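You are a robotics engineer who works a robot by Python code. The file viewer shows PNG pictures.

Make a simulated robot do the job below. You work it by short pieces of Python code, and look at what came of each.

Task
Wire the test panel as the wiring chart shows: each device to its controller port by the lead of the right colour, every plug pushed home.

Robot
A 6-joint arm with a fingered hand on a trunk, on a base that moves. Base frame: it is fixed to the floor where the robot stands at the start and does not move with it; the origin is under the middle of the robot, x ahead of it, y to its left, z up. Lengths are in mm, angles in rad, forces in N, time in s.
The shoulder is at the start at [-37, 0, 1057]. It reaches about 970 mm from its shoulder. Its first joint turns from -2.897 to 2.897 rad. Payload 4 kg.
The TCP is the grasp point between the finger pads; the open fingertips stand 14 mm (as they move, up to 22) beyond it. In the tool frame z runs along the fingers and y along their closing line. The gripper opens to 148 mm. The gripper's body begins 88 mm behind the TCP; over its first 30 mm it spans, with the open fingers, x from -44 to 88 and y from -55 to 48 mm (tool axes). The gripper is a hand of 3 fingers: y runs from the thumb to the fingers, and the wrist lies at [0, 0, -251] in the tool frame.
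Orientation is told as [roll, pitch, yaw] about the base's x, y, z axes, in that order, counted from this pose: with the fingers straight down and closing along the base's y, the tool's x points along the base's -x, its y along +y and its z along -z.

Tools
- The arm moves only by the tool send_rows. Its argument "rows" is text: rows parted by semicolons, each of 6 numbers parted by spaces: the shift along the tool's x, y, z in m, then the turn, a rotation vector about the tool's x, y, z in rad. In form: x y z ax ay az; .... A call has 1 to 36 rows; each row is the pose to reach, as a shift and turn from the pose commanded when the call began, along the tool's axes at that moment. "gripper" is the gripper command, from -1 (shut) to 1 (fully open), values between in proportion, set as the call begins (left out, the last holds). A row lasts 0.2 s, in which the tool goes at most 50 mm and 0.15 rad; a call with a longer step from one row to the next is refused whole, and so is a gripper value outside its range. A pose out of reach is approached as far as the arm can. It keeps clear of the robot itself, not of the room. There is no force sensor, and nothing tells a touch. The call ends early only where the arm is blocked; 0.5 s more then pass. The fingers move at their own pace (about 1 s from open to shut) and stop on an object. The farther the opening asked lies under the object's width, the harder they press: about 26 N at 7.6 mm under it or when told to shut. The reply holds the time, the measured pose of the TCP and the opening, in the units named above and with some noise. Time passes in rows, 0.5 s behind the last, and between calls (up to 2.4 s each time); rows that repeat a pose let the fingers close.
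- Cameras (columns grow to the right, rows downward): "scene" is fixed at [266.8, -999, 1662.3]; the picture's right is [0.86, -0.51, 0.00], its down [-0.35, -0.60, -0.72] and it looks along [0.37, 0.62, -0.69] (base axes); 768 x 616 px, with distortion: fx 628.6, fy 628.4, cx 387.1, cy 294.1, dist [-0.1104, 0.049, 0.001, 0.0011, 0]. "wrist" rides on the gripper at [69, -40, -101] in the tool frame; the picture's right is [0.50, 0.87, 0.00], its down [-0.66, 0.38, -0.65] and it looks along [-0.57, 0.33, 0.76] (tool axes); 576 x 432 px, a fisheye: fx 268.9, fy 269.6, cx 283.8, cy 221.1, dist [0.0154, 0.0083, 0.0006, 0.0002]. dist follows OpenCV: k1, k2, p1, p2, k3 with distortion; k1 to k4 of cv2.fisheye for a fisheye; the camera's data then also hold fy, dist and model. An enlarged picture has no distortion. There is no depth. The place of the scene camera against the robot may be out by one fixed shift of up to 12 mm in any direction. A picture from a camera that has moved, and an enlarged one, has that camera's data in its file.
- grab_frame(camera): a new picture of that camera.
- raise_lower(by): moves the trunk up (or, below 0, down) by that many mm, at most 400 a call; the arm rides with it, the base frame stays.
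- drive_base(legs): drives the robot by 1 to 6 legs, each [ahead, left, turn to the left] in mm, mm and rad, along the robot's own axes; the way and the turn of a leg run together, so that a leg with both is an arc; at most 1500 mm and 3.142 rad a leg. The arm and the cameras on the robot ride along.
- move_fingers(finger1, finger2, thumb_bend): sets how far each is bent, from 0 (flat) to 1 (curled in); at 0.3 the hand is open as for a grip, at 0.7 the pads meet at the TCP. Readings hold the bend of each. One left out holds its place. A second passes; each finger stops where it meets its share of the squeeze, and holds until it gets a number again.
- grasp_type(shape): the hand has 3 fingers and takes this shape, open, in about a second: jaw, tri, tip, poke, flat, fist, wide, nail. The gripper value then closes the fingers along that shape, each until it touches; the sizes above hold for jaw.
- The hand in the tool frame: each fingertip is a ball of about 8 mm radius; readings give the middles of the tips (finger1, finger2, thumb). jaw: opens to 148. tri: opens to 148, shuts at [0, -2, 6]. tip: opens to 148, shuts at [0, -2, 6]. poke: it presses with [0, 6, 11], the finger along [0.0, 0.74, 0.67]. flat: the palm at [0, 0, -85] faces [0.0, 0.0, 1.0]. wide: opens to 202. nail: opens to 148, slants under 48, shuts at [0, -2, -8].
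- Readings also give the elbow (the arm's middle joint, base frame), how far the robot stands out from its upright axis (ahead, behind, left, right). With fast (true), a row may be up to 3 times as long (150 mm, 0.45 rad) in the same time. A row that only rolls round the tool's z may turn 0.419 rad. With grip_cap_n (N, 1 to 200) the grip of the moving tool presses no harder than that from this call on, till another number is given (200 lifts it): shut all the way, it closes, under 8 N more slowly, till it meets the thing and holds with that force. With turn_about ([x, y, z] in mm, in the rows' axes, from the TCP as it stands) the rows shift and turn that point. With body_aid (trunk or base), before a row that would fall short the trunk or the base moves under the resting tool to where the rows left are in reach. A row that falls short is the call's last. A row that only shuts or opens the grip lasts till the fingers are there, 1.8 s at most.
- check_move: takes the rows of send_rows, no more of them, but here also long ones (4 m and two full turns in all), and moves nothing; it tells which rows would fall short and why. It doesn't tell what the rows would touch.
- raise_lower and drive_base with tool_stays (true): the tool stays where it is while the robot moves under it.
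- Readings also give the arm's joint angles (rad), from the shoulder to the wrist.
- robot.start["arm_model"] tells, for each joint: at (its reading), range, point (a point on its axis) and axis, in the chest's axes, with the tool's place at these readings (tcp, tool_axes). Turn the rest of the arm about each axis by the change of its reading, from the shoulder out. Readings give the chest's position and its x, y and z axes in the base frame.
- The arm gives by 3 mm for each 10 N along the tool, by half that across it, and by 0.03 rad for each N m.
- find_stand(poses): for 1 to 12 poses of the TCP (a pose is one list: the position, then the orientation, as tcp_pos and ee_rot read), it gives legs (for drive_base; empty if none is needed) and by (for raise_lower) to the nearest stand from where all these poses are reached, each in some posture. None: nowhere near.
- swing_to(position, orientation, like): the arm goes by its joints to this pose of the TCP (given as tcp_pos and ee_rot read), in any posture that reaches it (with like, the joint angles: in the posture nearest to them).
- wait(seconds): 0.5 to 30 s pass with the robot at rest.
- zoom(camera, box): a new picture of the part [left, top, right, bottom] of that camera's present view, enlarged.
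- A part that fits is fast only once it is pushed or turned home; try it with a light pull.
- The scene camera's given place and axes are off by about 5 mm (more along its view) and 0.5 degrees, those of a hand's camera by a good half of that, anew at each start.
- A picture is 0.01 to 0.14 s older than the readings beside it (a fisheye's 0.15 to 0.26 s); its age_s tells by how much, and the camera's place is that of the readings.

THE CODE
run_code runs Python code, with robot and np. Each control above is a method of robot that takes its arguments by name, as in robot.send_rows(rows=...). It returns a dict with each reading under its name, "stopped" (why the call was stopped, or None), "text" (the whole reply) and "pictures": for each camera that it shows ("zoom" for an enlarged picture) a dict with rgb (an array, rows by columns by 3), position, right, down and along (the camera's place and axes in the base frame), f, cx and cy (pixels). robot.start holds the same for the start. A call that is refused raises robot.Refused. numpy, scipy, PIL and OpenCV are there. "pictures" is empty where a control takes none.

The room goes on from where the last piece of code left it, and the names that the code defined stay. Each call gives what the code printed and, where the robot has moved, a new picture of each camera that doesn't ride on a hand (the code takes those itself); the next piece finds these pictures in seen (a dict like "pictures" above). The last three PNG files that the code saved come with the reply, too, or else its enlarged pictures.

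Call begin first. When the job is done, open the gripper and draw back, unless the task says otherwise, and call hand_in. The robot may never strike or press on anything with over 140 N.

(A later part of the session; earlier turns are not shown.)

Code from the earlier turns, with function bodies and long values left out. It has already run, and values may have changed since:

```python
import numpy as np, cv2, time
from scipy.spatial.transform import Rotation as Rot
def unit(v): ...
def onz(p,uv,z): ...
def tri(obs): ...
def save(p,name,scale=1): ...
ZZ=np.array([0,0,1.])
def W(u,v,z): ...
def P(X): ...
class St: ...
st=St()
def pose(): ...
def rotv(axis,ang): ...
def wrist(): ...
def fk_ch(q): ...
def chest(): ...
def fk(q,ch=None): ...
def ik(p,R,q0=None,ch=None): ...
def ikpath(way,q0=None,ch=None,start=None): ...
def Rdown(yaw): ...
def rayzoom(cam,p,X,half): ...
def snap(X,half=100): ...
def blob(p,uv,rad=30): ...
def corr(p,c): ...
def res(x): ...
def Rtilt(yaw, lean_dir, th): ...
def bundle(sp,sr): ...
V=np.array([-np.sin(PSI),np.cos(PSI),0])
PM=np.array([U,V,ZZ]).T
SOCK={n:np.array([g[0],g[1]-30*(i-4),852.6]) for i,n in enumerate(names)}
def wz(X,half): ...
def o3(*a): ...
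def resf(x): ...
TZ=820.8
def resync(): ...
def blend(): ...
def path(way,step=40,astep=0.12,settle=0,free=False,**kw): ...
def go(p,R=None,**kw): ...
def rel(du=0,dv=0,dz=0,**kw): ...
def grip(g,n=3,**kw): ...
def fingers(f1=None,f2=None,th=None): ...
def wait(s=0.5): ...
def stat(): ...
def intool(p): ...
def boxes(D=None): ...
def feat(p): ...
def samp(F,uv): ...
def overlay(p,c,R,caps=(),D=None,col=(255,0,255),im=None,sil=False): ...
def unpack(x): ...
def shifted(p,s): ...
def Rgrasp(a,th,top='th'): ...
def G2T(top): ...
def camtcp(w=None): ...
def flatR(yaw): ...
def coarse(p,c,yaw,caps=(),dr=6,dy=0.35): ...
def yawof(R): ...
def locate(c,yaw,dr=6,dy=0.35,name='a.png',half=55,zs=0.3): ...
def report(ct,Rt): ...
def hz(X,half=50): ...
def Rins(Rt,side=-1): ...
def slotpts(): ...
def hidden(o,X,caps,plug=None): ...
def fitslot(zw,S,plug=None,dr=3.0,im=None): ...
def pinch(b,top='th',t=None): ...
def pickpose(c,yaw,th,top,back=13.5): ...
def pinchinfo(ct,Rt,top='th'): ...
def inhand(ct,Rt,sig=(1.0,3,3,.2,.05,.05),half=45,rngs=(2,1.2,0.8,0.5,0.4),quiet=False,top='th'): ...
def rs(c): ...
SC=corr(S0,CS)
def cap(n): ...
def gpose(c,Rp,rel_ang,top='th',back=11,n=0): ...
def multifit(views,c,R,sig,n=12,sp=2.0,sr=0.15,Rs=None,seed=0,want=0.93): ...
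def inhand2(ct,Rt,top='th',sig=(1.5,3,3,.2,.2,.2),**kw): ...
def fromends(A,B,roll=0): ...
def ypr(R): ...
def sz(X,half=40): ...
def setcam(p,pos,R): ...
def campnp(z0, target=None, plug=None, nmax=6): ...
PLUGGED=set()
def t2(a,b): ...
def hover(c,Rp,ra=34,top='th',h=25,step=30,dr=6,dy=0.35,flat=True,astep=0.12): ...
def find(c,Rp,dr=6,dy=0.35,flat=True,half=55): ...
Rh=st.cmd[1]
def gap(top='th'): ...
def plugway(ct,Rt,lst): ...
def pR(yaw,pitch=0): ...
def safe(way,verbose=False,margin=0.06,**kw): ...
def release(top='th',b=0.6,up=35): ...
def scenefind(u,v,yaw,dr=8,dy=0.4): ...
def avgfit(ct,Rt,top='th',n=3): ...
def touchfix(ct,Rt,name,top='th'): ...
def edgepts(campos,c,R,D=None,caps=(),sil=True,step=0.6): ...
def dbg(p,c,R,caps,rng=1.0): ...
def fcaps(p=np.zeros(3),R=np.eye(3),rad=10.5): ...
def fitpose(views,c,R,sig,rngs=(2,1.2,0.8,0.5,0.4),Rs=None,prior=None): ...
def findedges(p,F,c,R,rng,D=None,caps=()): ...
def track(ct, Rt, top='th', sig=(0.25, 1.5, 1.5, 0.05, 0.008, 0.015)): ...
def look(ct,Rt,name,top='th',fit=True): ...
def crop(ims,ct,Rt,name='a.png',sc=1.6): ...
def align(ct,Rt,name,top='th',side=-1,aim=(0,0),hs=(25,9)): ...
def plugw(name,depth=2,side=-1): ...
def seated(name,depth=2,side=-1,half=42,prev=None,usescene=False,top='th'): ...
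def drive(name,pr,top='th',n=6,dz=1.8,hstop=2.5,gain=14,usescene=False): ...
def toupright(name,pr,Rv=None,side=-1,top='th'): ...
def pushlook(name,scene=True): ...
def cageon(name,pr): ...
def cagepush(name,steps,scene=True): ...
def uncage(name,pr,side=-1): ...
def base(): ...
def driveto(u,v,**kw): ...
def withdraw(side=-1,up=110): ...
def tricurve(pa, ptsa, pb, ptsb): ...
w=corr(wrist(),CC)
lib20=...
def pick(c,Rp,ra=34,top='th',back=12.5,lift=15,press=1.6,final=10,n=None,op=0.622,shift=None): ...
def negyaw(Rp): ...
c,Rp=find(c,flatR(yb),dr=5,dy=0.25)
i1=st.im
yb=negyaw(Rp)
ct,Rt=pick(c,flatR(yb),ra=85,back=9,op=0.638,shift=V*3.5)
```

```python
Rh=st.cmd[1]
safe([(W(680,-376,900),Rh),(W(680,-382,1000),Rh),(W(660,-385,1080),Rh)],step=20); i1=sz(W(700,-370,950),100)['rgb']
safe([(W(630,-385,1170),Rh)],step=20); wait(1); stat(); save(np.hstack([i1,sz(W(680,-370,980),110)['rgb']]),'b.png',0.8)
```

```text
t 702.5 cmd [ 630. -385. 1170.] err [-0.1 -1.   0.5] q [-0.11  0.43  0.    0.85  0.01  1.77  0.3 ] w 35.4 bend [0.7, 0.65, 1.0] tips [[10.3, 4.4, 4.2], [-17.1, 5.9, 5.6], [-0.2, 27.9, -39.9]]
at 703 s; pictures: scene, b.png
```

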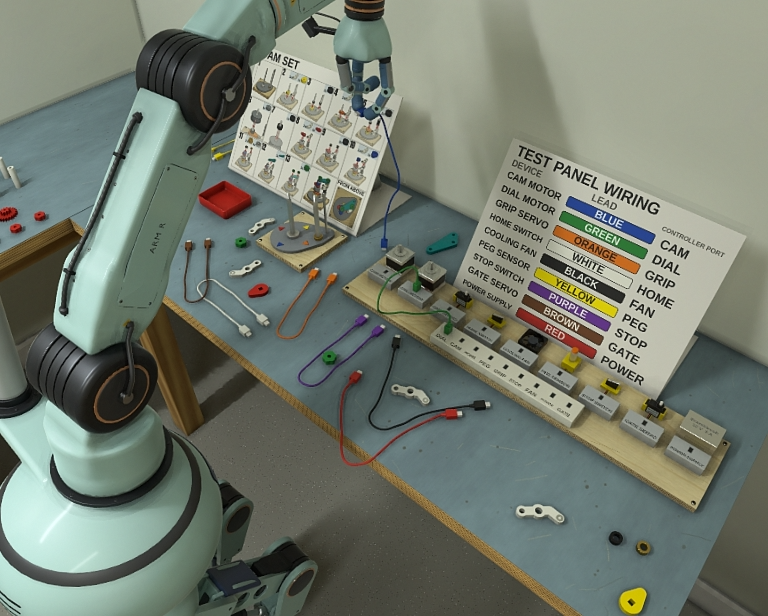

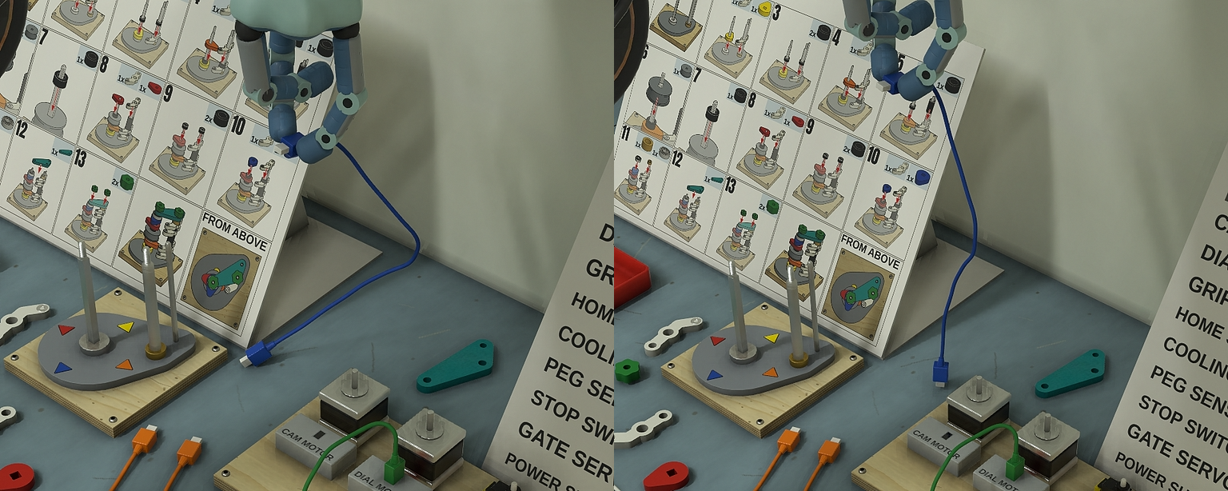

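```python
safe([(W(600,-385,1240),Rh),(W(530,-440,1250),Rh)],step=15)
driveto(30,-700)
safe([(W(470,-880,1230),Rdown(0)),(W(470,-890,1190),Rdown(0))],step=15,astep=0.08,free=True); wait(3)
w=wrist(); save(w,'a.png'); save(sz(W(470,-880,880),60),'b.png'); stat()
```

```text
[[-0.12  0.41  0.    0.78  0.01  1.86  0.31  0.  ]
 [-0.12  0.4   0.    0.68  0.01  1.96  0.31  0.  ]
 [-0.07  0.25  0.    0.93  0.01  1.87  0.26  0.  ]
 [-0.    0.13  0.    1.09  0.02  1.83  0.2   0.  ]] [-0.    0.13  0.    1.09  0.02  1.83  0.2   0.  ]
Traceback (most recent call last):
  File "code101", line 2, in <module>
    safe([(W(600,-385,1240),Rh),(W(530,-440,1250),Rh)],step=15)
    ~~~~^^^^^^^^^^^^^^^^^^^^^^^^^^^^^^^^^^^^^^^^^^^^^^^^^^^^^^^
RuntimeError: path not safe
at 703 s; pictures: none, as the robot has not moved
```

```python
Rl=rotv(V,-0.3)@Rh
safe([(W(605,-385,1235),Rl),(W(530,-440,1245),Rl)],step=15)
driveto(30,-700)
safe([(W(470,-880,1230),rotv(V,-0.2)@Rdown(0)),(W(470,-890,1190),Rdown(0))],step=15,astep=0.08,free=True); wait(3)
w=wrist(); save(w,'a.png'); save(sz(W(470,-880,880),60),'b.png'); stat()
```

```text
base [  30.92 -703.49   -0.01] tcp [ 455. -698. 1245.] [460.0, 307.0, 357.0, 260.0]
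t 721.1 cmd [ 469.3 -890.3 1190. ] err [-0.9 -0.2  0.2] q [ 0.44  0.2   0.    1.19  0.07  1.6  -2.  ] w 35.3 bend [0.7, 0.65, 1.0] tips [[9.2, 5.2, 4.0], [-17.1, 5.9, 5.6], [-0.2, 27.9, -39.9]]
at 721 s; pictures: scene, a.png, b.png
```

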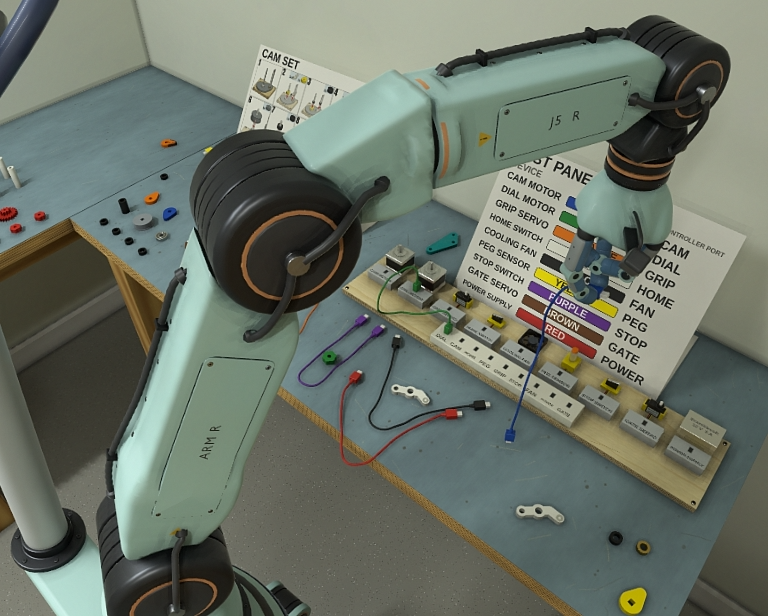

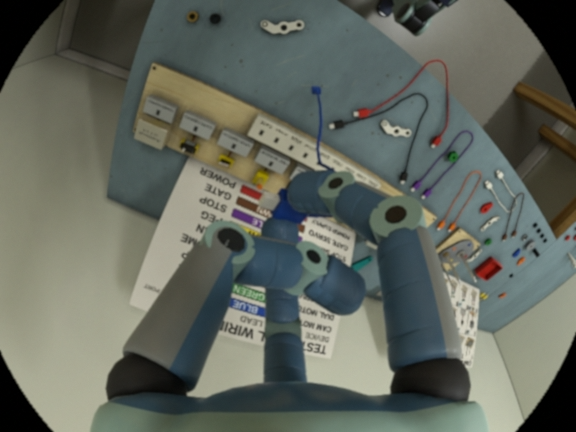

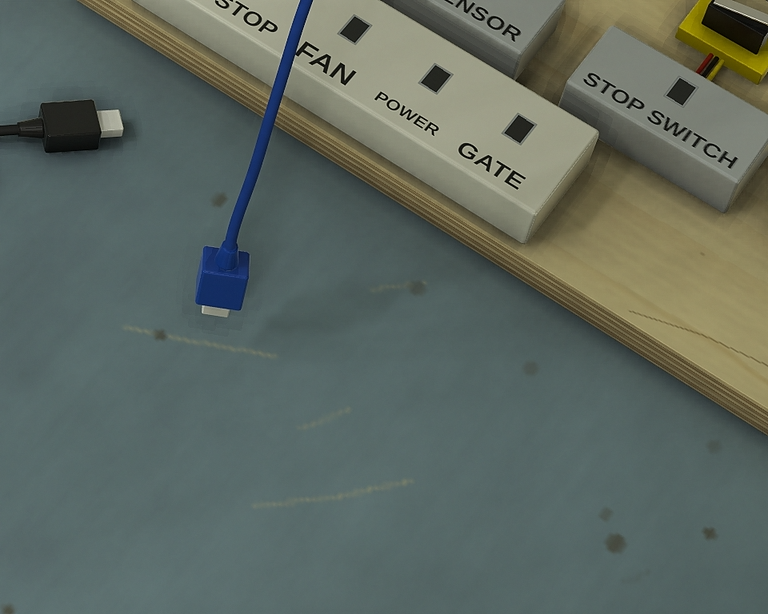

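```python
def findcolor(p,col,roi=None):
    hsv=cv2.cvtColor(p['rgb'],cv2.COLOR_RGB2HSV).astype(int); H,S_,V_=hsv[...,0],hsv[...,1],hsv[...,2]
    rng={'blue':(108,125,150),'green':(50,75,130),'red':(-5,5,150),'orange':(8,16,170),'yellow':(24,33,170),'purple':(128,145,110)}[col]
    Hs=np.where(H>165,H-180,H); m=((Hs>=rng[0])&(Hs<=rng[1])&(S_>rng[2])&(V_>30)).astype(np.uint8)
    dt=cv2.distanceTransform(m,cv2.DIST_L2,5); y,x=np.unravel_index(dt.argmax(),dt.shape); return np.array([x,y]),dt.max()
safe([(W(480,-880,1190),Rdown(-1.7))],astep=0.08); wait(4)
zs=sz(W(480,-870,865),45); zw=wz(W(480,-870,865),40)
a,da=findcolor(zs,'blue'); b,db=findcolor(zw,'blue'); X,r_=tri([(zs,a),(zw,b)]); print(P(X),r_,a,b)
save(np.hstack([zs['rgb'][:576],zw['rgb']]),'a.png',0.8)
```

```text
[ 537.736 -878.351  854.698] [1.41 1.41] [541 188] [461 425]
at 730 s; pictures: scene, a.png
```

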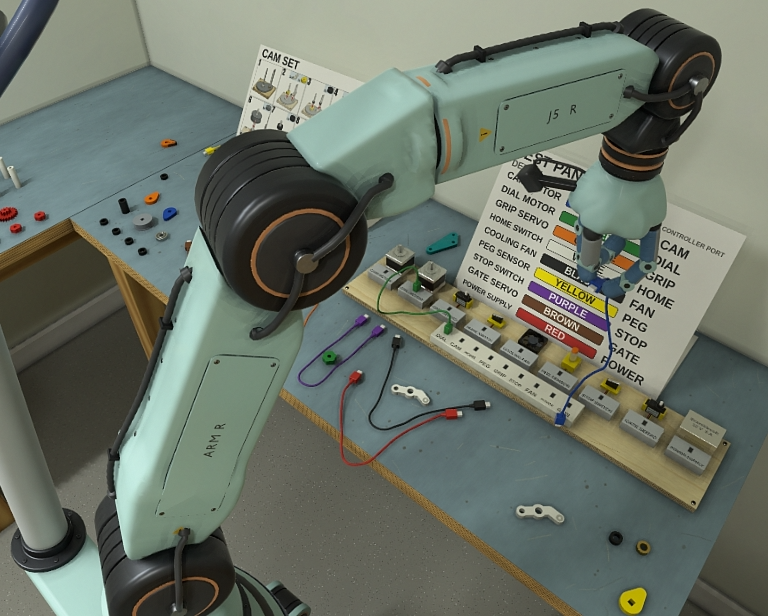

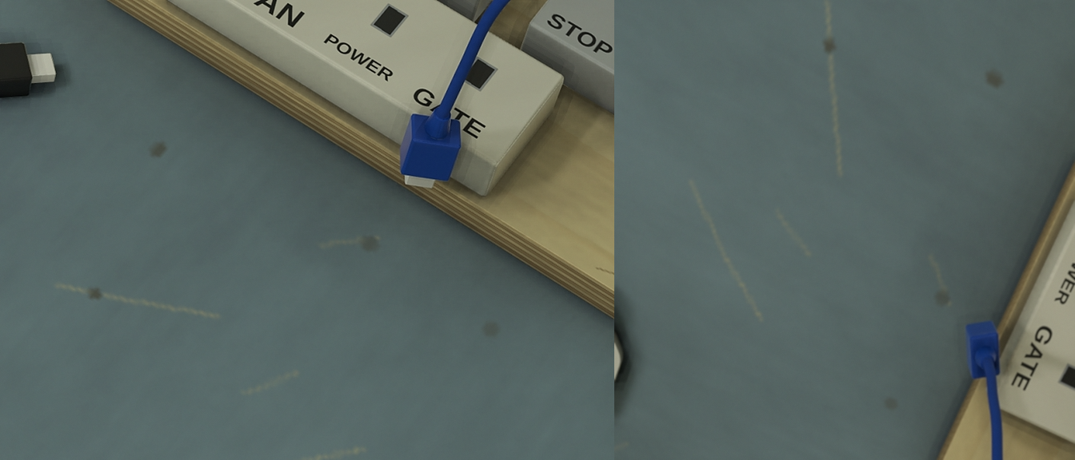

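```python
rel(-60,-10,0,step=8); wait(5)
ims=[]
for i in range(2):
    zs=sz(W(478,-888,855),25); zw=wz(W(478,-888,855),22)
    a,da=findcolor(zs,'blue'); b,db=findcolor(zw,'blue'); X,r_=tri([(zs,a),(zw,b)]); print(P(X),r_,a,b); ims.append(np.hstack([zs['rgb'][:576],zw['rgb']])); wait(0.7)
save(np.vstack(ims),'a.png',0.5)
```

```text
[ 482.115 -889.596  854.024] [1.33 1.33] [420 299] [293 310]
[ 481.935 -889.367  854.881] [1.58 1.58] [421 295] [293 308]
at 739 s; pictures: scene, a.png
```

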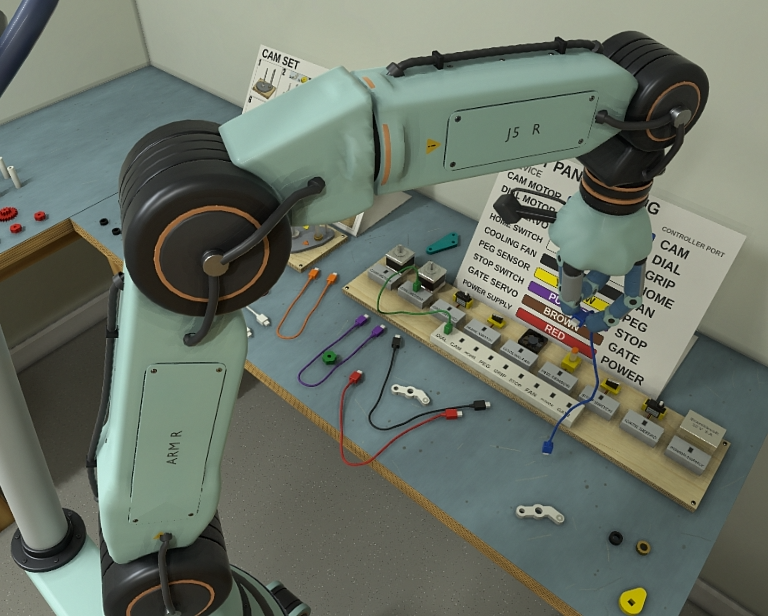

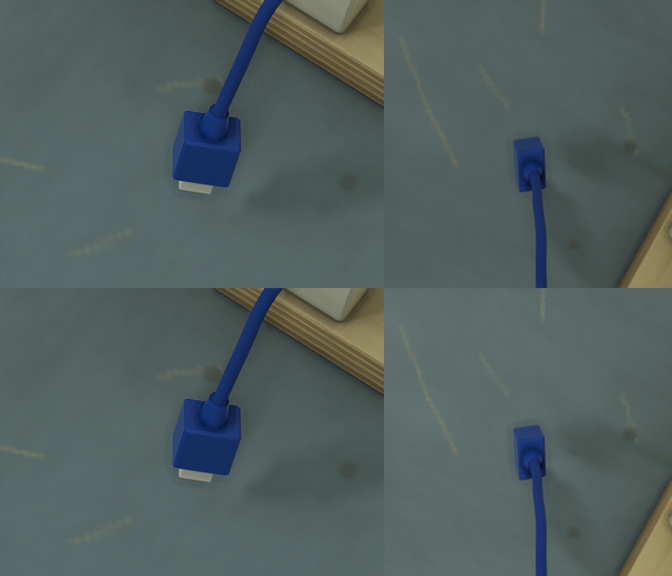

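```python
Ra=Rdown(-1.7)
safe([(W(393,-915,1190),Ra),(W(393,-915,1172),Ra),(W(425,-872,1148),Ra),(W(440,-830,1110),Ra)],step=8); i1=sz(W(440,-860,840),60)['rgb']
Re=flatR(-1.57)@Rt.T
safe([(W(445,-765,1040),Rdown(-1.0)),(W(420,-735,970),Rdown(-0.4)),(W(378,-755,905),Rdown(0)),(W(362,-810,862),Re),(W(362,-850,840)-Re@ct,Re)],step=15,astep=0.1)
ct,Rt=inhand2(ct,Rt)
safe(plugway(ct,Rt,[(W(362,-850,827),pR(-1.57,0))]),step=6); release(b=0.58,up=80)
save(np.hstack([i1,sz(W(430,-820,840),65)['rgb']]),'a.png',0.8)
```

```text
sh [-3.25 -3.93  5.1 ] ang 104.0 ax_x -0.063 n_x -0.074 {'n': 95, 'good': 0.88} tips in plug frame [[-9.4, -12.1, 2.4], [-8.8, 14.2, 3.0]]
at 757 s; pictures: scene, a.png
```

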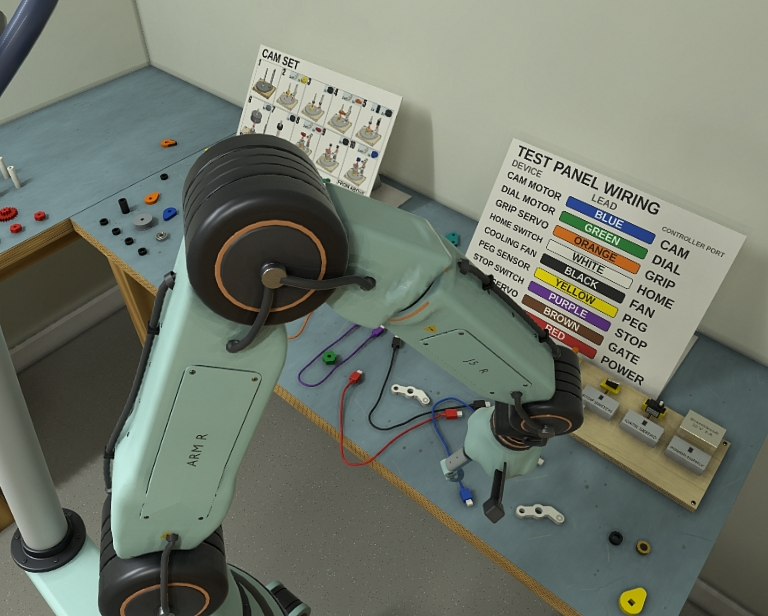

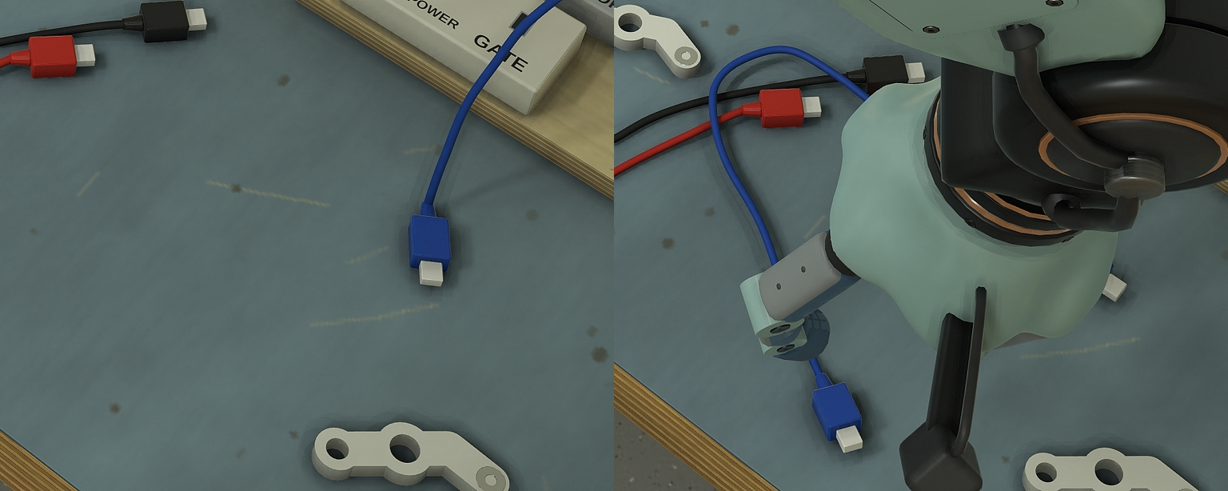

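```python
def getplug(u,v,yaw,ra=34,via=None,h=25,**kw):
    c,Rp=W(u,v,TZ+5),flatR(yaw); p,R=gpose(c,Rp,ra,'th',12,3)
    safe((via or [])+[(p+ZZ*60,R)],free=True)
    c,Rp=hover(c,Rp,ra,h=h,dr=7,dy=0.4)
    if st.info['good']<0.8 or abs(ypr(Rp)[1])>0.15 or abs(ypr(Rp)[2])>0.15: save(st.im,'a.png'); raise RuntimeError('check the plug')
    y=negyaw(Rp)
    if abs(y-yaw)>0.15 or np.linalg.norm(P(c)[:2]-[u,v])>6: c,Rp=hover(c,flatR(y),ra,h=h,dr=3,dy=0.12); y=negyaw(Rp)
    i1=st.im; ct,Rt=pick(c,flatR(y),ra,**kw); save(np.hstack([i1,st.im]),'b.png',0.6); return ct,Rt
c,Rp=scenefind(*P(onz(SC,(468,499),826))[:2],-2.0)
ct,Rt=getplug(*P(c)[:2],negyaw(Rp))
DOWN=pR(-np.pi/2,np.pi/2)
safe(plugway(ct,Rt,[(W(380,-830,910),pR(-1.8,0.6)),(W(470,-740,950),pR(-1.6,1.3)),(W(560,-675,925),DOWN)]),step=18,astep=0.08)
ct,Rt=align(ct,Rt,'CAM')
```

```text
scene plug [ 349.5 -843.2  826.2] [-2.131 -0.116 -0.018] {'n': 160, 'good': 0.99}
plug [ 347.5 -843.   828.9] [-2.147 -0.156  0.05 ] {'n': 147, 'good': 0.91} low 1.1 e [-1.7 -1.2  0.8]
Traceback (most recent call last):
  File "code106", line 11, in <module>
    ct,Rt=getplug(*P(c)[:2],negyaw(Rp))
          ~~~~~~~^^^^^^^^^^^^^^^^^^^^^^
  File "code106", line 6, in getplug
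    if st.info['good']<0.8 or abs(ypr(Rp)[1])>0.15 or abs(ypr(Rp)[2])>0.15: save(st.im,'a.png'); raise RuntimeError('check the plug')
                                                                                                 ^^^^^^^^^^^^^^^^^^^^^^^^^^^^^^^^^^^^
RuntimeError: check the plug
at 761 s; pictures: scene, a.png
```

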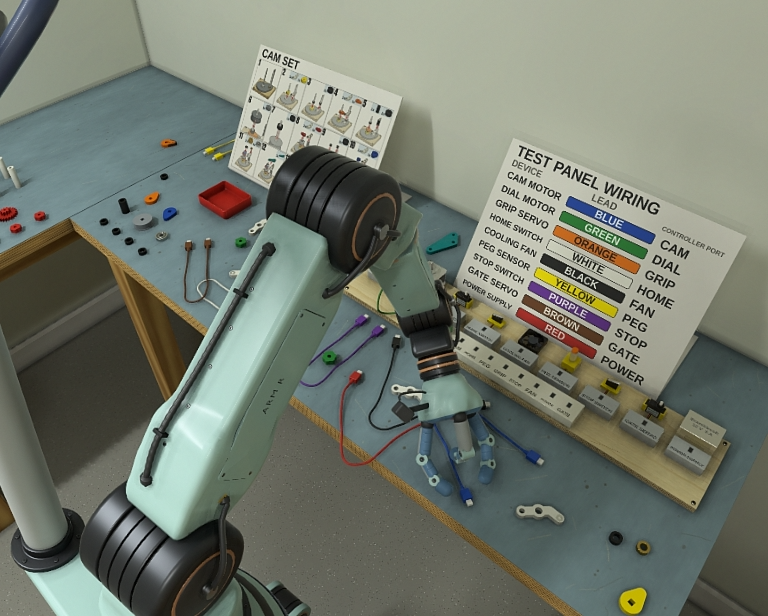

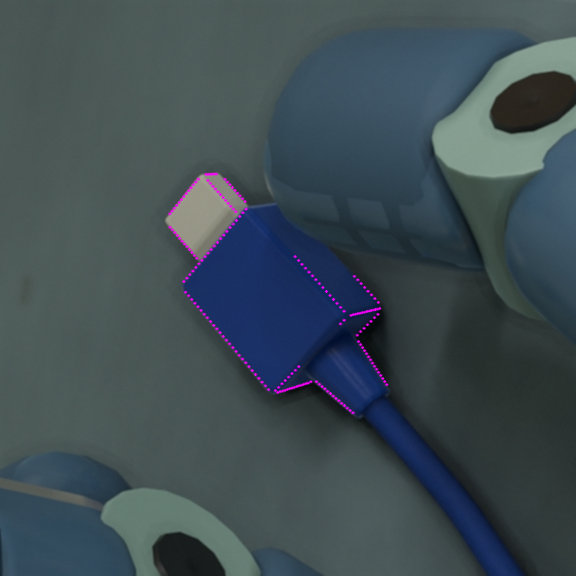

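```python
def flatten(c,Rp):
    m=c-12*Rp[:,0]; Rf=flatR(negyaw(Rp)); c2=m+12*Rf[:,0]; c2[2]=TZ+5; return c2,Rf
def getplug(u,v,yaw,ra=33,via=None,h=25,**kw):
    c,Rp=W(u,v,TZ+5),flatR(yaw); p,R=gpose(c,Rp,ra,'th',12,3)
    safe((via or [])+[(p+ZZ*60,R)],free=True)
    c,Rp=hover(c,Rp,ra,h=h,dr=7,dy=0.4)
    if st.info['good']<0.75 or abs(ypr(Rp)[1])>0.25 or abs(ypr(Rp)[2])>0.15: save(st.im,'a.png'); raise RuntimeError('check the plug')
    y=negyaw(Rp)
    if abs(y-yaw)>0.15 or np.linalg.norm(P(c)[:2]-[u,v])>6: c,Rp=hover(c,flatR(y),ra,h=h,dr=3,dy=0.12)
    i1=st.im; ct,Rt=pick(*flatten(c,Rp),ra,**kw); save(np.hstack([i1,st.im]),'b.png',0.6); return ct,Rt
ct,Rt=pick(*flatten(c,Rp),32); save(st.im,'b.png',0.7)
DOWN=pR(-np.pi/2,np.pi/2)
safe(plugway(ct,Rt,[(W(380,-830,910),pR(-1.8,0.6)),(W(470,-740,950),pR(-1.6,1.3)),(W(560,-675,925),DOWN)]),step=18,astep=0.08)
ct,Rt=align(ct,Rt,'CAM')
```

```text
ez [-0.4 -0.6 -0.4] at table 1.6 6 27.3; 26.1
sh [-0.43 -2.34 14.77] ang 45.2 ax_x -0.006 n_x -0.035 {'n': 114, 'good': 1.0} tips in plug frame [[-12.0, -14.0, 1.3], [-12.0, 12.1, 1.9]]
sh [-0.27 -2.63 14.67] ang 46.9 ax_x 0.003 n_x -0.045 {'n': 116, 'good': 0.97} tips in plug frame [[-11.9, -14.0, 1.3], [-12.2, 12.1, 2.1]]
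avgfit [-0.23 -2.64 14.57] sd [0.05 0.01 0.07] {'n': 116, 'good': 0.97} tips in plug frame [[-11.9, -13.9, 1.1], [-12.2, 12.2, 2.1]]
avgfit [-0.01 -2.94 14.09] sd [0.02 0.01 0.04] {'n': 119, 'good': 0.94} tips in plug frame [[-11.7, -13.8, 0.8], [-12.1, 12.3, 1.9]]
tip [-1.52 -0.21  9.9 ] diff [-1.22  0.55  0.78] lean [-0.001 -0.029] tw 0.003 moved [0.34 0.18 0.18] 0.97 pnp 5 0.02 True
tip [0.03 0.35 4.14] diff [-1.2   0.9   0.92] lean [-0.006  0.002] tw 0.003 moved [0.21 0.12 0.05] 0.89 pnp 5 0.01 True
tip [0.09 0.44 2.06] diff [-1.11  1.27  0.68] lean [-0.006  0.002] tw 0.003 moved [0.17 0.09 0.04] 0.93 pnp 5 0.01 True
tip [-0.09 -1.    1.05] diff [-1.22  0.18  0.43] lean [-0.006  0.002] tw 0.002 moved [0.17 0.09 0.06] 0.93 pnp 5 0.02 True
tip [0.01 0.28 0.31] diff [-1.18  0.76  0.94] lean [-0.005  0.002] tw 0.003 moved [0.93 0.61 0.22] 0.89 pnp 4 0.02 False
tip [-0.23 -0.26 -0.83] diff [-1.42  0.22  1.  ] lean [-0.006  0.002] tw 0.002 moved [0.67 0.44 0.55] 0.91 pnp 5 0.02 True
at 787 s; pictures: scene, b.png, a.png
```

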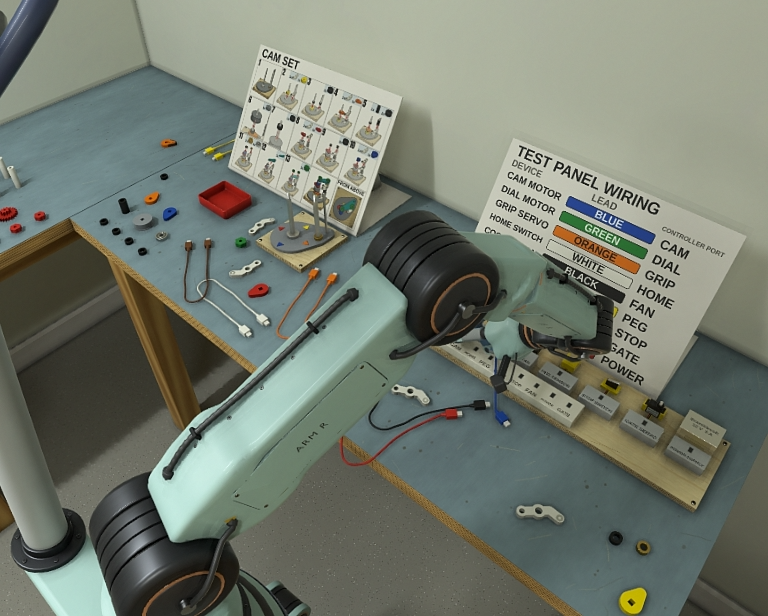

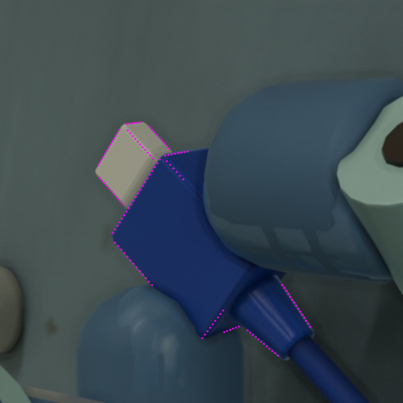

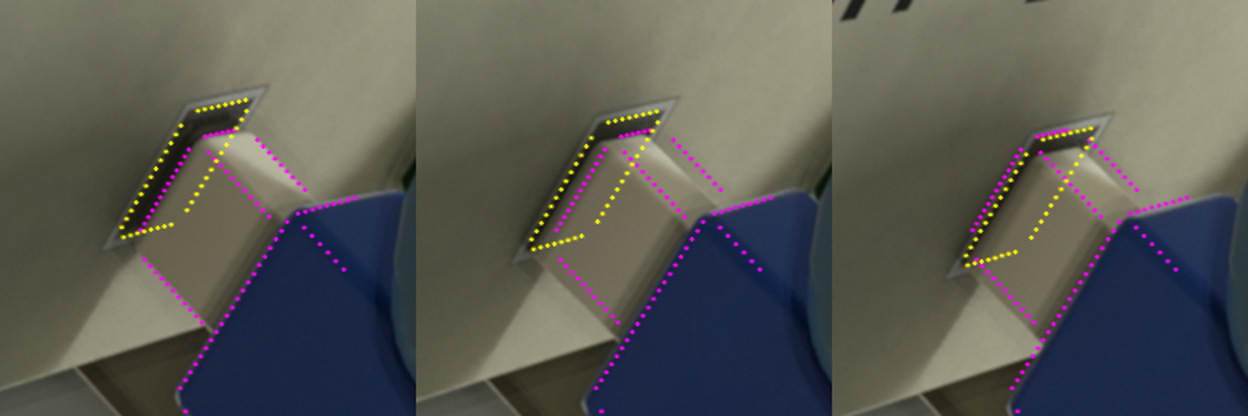

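```python
name='CAM'; ims=[]
c2,R2=touchfix(ct,Rt,name)
rel(0,0,0.6); rel(-0.9,0,0); wait(0.5); look(ct,Rt,name,fit=False); ims.append(st.im)
rel(0,0,-1.3); wait(0.5); look(ct,Rt,name,fit=False); ims.append(st.im)
rel(0,0,-1.2); wait(0.5); look(ct,Rt,name,fit=False); ims.append(st.im)
crop(ims,ct,Rt)
```

```text
sh [-1.29 -2.19 15.08] ang 46.8 ax_x -0.057 n_x -0.026 {'n': 114, 'good': 0.96} tips in plug frame [[-12.8, -14.3, 2.1], [-11.5, 11.8, 2.5]]
tip [ 1.64  1.11 -0.9 ] along ray -3.03 if touching [ 0.05 -1.18  0.26] lean [0.059 0.027] {'n': 5, 'rms': 0.02, 'd': [-1.3, -0.1, 0.3], 'tgt': True}
tip [-0.81  0.34 -0.56] diff [-1.1   0.82  0.67] lean [-0.003  0.002] tw 0.003 moved [1.25 0.79 0.41] 0.92 pnp 3 0.01 False
tip [-0.86 -0.12 -1.29] diff [-1.15  0.37  1.24] lean [-0.003  0.001] tw 0.002 moved [1.02 0.69 0.74] 0.95 pnp 3 0.01 False
tip [-1.09 -0.63 -2.3 ] diff [-1.38 -0.14  1.43] lean [-0.003  0.002] tw 0.002 moved [1.12 0.97 1.34] 0.95 pnp 3 0.02 False
at 790 s; pictures: scene, a.png
```

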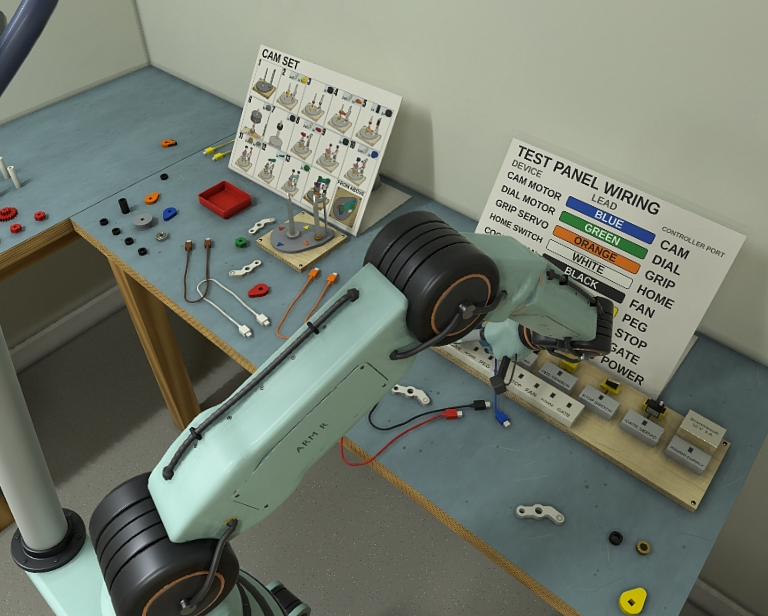

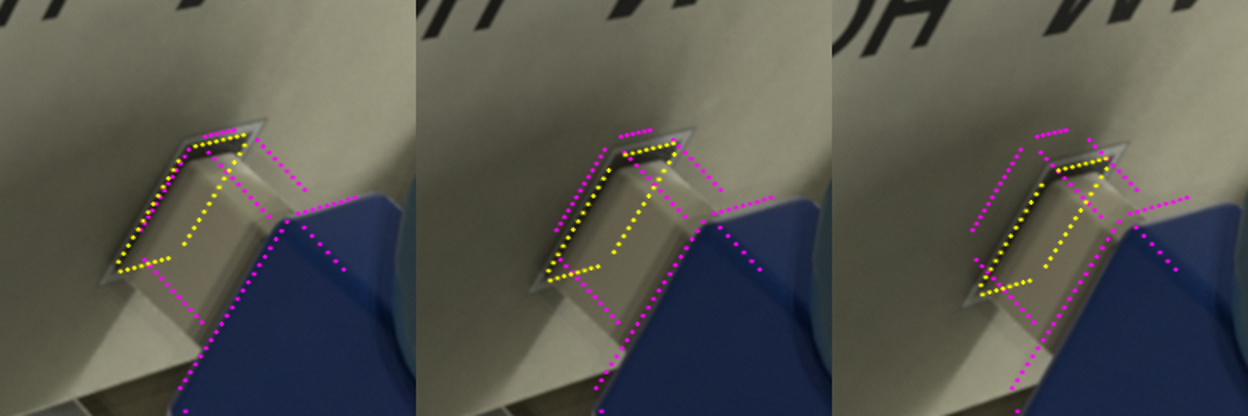

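```python
lib21=r'''
def start(name,top='th',n=2):
    pr=seated(name,1.5,top=top); ims=[st.im]
    rel(np.clip(st.lean[0]*16,-1.5,1.5),np.clip(st.lean[1]*16,-1.5,1.5)+0.6,0); cap(14); pinch(0.76,top); wait(0.5); pr=seated(name,prev=pr,top=top)
    for i in range(n):
        l=st.lean; rel(np.clip(l[0]*14,-1.5,1.5),np.clip(l[1]*14,-1.5,1.5),-1.2 if np.abs(l).max()<0.12 else 0,step=3); wait(0.5)
        pr=seated(name,prev=pr,top=top)
        if st.h<5.3 and np.abs(st.lean).max()<0.08: break
    ims.append(st.im); st.ims=ims; return pr
def letgo(name,pr,side=-1,top='th'):
    rel(0,0,1.5,step=3); cap(10); pinch(0.655,top); wait(0.5); cap(20); rel(0,0,2); pinch(0.64,top); rel(0,side*6,8,step=4); pinch(0.61,top); wait(0.5)
    pr=seated(name,prev=pr,top=top); st.ims.append(st.im); return pr
def uncage(name,side=-1):
    g=st.give[2]-P(st.e)[2]; rel(0,0,max(0,g)+1.5,step=4); fingers(0.62,0.62,0.6); wait(0.5)
    return seated(name,8,side,usescene=st.usescene)
def home(name,pr,side=-1):
    pr=toupright(name,pr); ims=[st.im]
    if st.h>8.5 or np.abs(st.lean).max()>0.3 or st.info['good']<0.6: save(st.im,'a.png'); raise RuntimeError('check the standing plug')
    cageon(name,pr); e=P(st.e)[2]
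    for i in range(12):
        rel(0,0,-(3 if i==0 else 2.2),step=2); wait(0.5); im=pushlook(name,st.usescene); g=st.give[2]-e; h=st.T[:,2].mean()
        if i==1: ims.append(im)
        if np.hypot(*st.T[:,:2].T).max()>12.5 or h<21: print('fingers slid off'); break
        if g>11.5 or (g>8.5 and h<26.3): break
    ims.append(im); pr=uncage(name,side); ims.append(st.im); save(np.hstack(ims),'a.png',0.55); return pr
'''
open('lib21.py','w').write(lib21); exec(lib21)
pr=start(name); save(np.hstack(st.ims),'a.png',0.8)
```

```text
CAM sh [0.  0.1 6.4] lean [0.08  0.004] tw -0.04 0.95 give [-1.4 -0.1  1.4] pinch [-11.4  -0.8   2. ] gap 26.1 pnp 3
CAM sh [ 0.4 -0.4  6.4] lean [-0.02  0.  ] tw -0.0 0.88 give [-1.4  0.4  0.8] pinch [-10.4  -0.5   2.4] gap 22.2 pnp 4
CAM sh [ 0.6 -0.   6.2] lean [-0.004  0.006] tw -0.02 0.97 give [-1.1  0.3  1.5] pinch [-10.5  -0.1   2.2] gap 21.6 pnp 3
CAM sh [0.5 0.1 6. ] lean [0.01  0.025] tw -0.03 0.96 give [-1.4 -0.3  2. ] pinch [-10.1  -0.2   2.6] gap 21.6 pnp 3
at 795 s; pictures: scene, a.png
```

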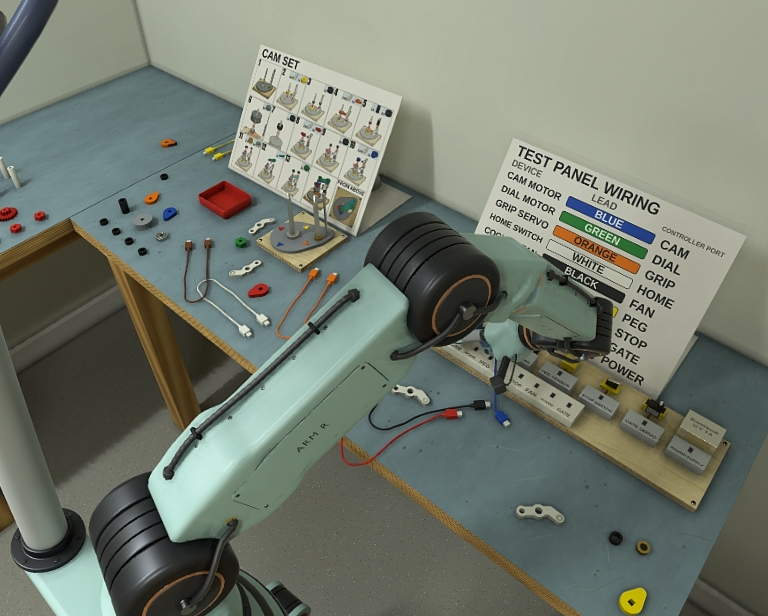

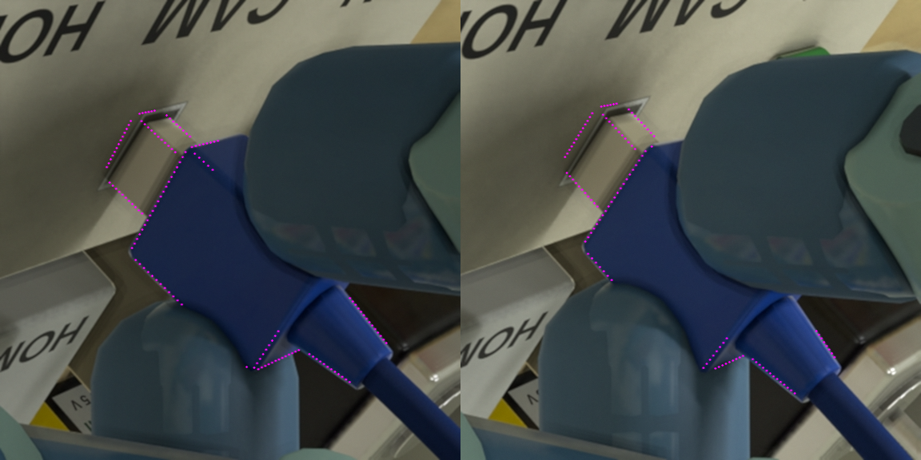

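```python
import inspect,glob
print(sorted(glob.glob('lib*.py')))
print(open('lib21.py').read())
print(stat())
```

```text
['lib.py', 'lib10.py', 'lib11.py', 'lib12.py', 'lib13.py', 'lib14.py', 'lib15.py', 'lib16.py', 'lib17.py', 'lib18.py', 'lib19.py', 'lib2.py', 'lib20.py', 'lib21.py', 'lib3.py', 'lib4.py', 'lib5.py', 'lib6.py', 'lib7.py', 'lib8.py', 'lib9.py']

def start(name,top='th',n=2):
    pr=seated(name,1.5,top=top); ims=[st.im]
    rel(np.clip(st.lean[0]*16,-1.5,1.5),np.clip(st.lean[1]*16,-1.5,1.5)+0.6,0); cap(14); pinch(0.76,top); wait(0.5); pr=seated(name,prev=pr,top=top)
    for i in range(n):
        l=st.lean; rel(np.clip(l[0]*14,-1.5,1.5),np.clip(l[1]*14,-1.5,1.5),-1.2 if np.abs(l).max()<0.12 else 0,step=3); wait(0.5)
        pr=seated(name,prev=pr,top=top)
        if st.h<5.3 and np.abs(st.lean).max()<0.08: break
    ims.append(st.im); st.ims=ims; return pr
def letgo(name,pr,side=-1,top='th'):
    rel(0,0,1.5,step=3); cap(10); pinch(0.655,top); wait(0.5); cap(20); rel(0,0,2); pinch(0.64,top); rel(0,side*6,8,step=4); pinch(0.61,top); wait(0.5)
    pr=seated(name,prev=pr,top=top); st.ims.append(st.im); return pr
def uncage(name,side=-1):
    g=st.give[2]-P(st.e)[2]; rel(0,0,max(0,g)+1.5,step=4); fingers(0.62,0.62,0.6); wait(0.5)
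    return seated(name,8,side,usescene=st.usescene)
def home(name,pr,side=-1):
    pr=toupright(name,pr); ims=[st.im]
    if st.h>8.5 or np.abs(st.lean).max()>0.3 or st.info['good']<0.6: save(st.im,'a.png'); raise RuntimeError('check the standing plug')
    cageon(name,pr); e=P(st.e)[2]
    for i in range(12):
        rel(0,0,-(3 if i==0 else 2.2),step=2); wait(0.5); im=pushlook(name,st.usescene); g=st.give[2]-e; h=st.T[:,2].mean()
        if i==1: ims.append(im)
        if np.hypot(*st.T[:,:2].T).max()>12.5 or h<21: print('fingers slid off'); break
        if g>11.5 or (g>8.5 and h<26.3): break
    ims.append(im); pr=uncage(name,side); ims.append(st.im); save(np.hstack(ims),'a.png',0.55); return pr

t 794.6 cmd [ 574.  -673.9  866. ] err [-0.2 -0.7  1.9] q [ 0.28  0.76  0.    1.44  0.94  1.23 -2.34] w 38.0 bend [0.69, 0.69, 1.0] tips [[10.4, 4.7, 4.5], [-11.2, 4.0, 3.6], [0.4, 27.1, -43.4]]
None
at 795 s; pictures: none, as the robot has not moved
```

```python
pr=letgo(name,pr); save(np.hstack([i[:576] for i in st.ims]),'a.png',0.7)
```

```text
CAM sh [-0.7 -0.3  6.5] lean [0.112 0.009] tw -0.06 0.9 give [-1.6  0.7  0.8] pinch [-23.8   3.1   0.9] gap 43.4 pnp 4
at 801 s; pictures: scene, a.png
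```

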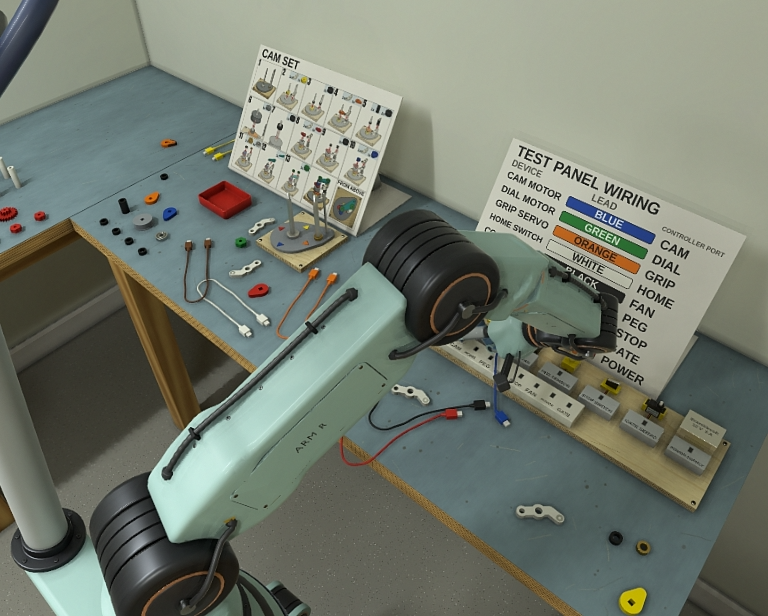

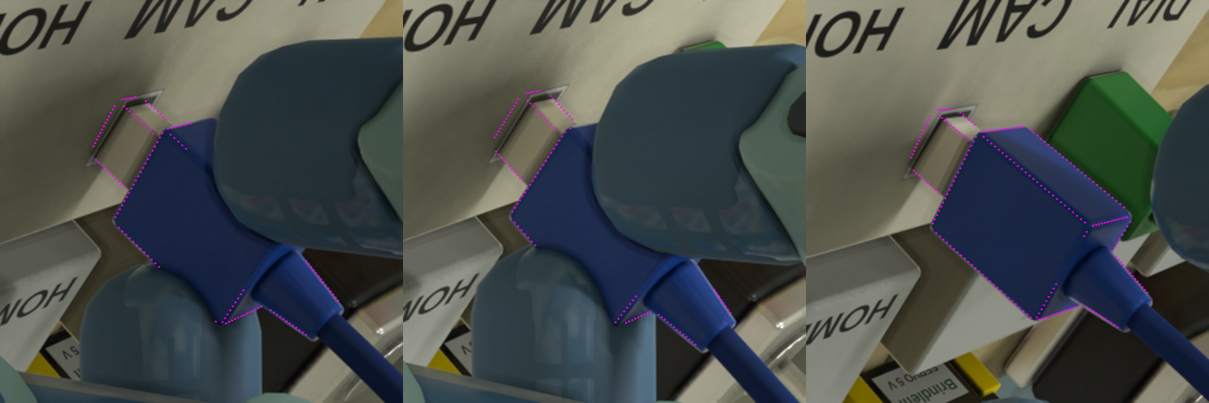

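```python
pr=home(name,pr)
```

```text
CAM sh [0.3 1.6 3. ] lean [ 0.16  -0.336] tw 0.07 0.66 give [-1.3 -0.3  0. ] pinch [-32.4   3.6   2.9] gap 44.8 pnp 4
Traceback (most recent call last):
  File "code118", line 1, in <module>
    pr=home(name,pr)
RuntimeError: check the standing plug
at 809 s; pictures: scene, a.png
```

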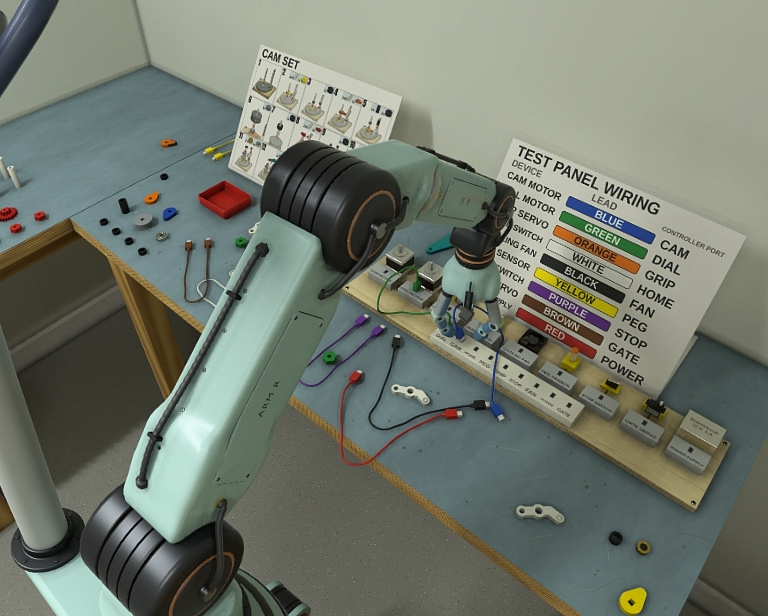

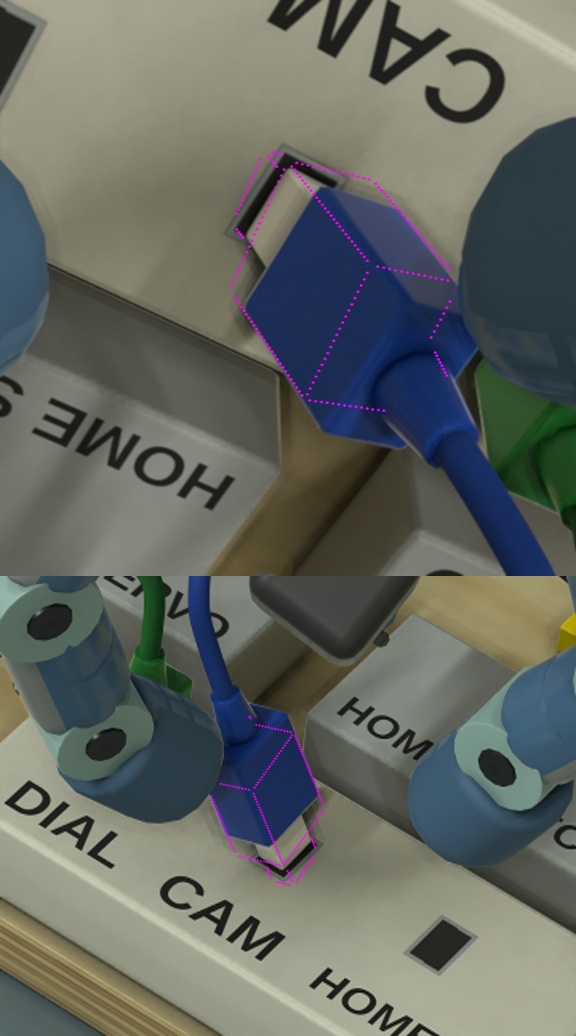

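```python
src='''
def seated2(name,depth=1.5,side=-1,half=42,usescene=True,top='th',leans=((0,0),(0,.2),(0,-.2),(.2,0),(-.2,0),(.15,.15),(-.15,.15),(.15,-.15),(-.15,-.15)),prev=None):
    Sx=W(*SOCK[name]); z=wz(Sx+ZZ*12,half); PLUGGED.add(name); pos,Rc=campnp(z,nmax=4); z=setcam(z,pos,Rc); p,R=camtcp(z); caps=fcaps(p,R,10)
    vs=[(z,caps)]
    if usescene: zs=sz(Sx+ZZ*12,16); vs.append((zs,caps))
    st.zmin=SOCK[name][2]+1.5; best=None; cands=[] if prev is None else [prev]
    for lu,lv in leans:
        _,R0_=plugw(name,depth,side); a=unit(W(lu,lv,-1)); M=Rot.from_rotvec(np.cross(-ZZ,a)).as_matrix(); cands.append((Sx-a*(8-depth),M@R0_))
    try:
        for c,Rp in cands:
            try: c2,R2,info=fitpose(vs,c,Rp,(0.6,0.6,2.5,.15,.15,.1),rngs=(2.5,1.8,1.2,0.8,0.5,0.4),Rs=PM)
            except Exception as e: continue
            sc=info['good']*min(1,info['n']/45)
            if best is None or sc>best[0]: best=(sc,c2,R2,info)
            if sc>0.9: break
    finally: st.zmin=None
    _,c2,R2,info=best
    st.im=overlay(z,c2,R2,caps); Rw=PM.T@R2
    if usescene: st.im=np.vstack([st.im,cv2.resize(overlay(zs,c2,R2,caps),(576,460))])
    T=np.array(st.r['fingertips']); idx={'th':[0,1],'f1':[1,2],'f2':[2,0]}[top]; Tp=(np.array([p+R@t for t in T[idx]])-c2)@R2
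    st.lean=Rw[:2,0]; st.h=(c2-Sx)[2]; st.give=P(p-st.cmd[0]); st.pin=Tp.mean(0); st.info=info
    print(name,'sh',P(c2-Sx).round(1),'lean',Rw[:2,0].round(3),'tw',Rw[0,2].round(2),info['good'],'give',st.give.round(1),'pinch',st.pin.round(1),'gap',round(gap(top),1),'pnp',st.pnp['n']); st.seat=(c2,R2); st.ptool=(p,R)
    return c2,R2
'''
open('lib22.py','w').write(src); exec(src)
pr=seated2(name); save(st.im,'a.png'); save(wrist(),'b.png',1.5); stat()
```

```text
CAM sh [0.1 1.7 3.9] lean [ 0.142 -0.349] tw 0.16 0.69 give [-1.3 -0.3  0. ] pinch [-31.5   2.8   3.3] gap 44.8 pnp 4
t 808.6 cmd [ 573.2 -668.5  893.6] err [-1.3 -0.7 -1.3] q [-0.06  0.54  0.    1.47 -0.01  0.95 -1.51] w 29.6 bend [0.61, 0.61, 0.6] tips [[22.2, 14.0, 6.5], [-22.6, 12.9, 6.6], [0.1, -27.0, 6.4]]
at 809 s; pictures: a.png, b.png
```

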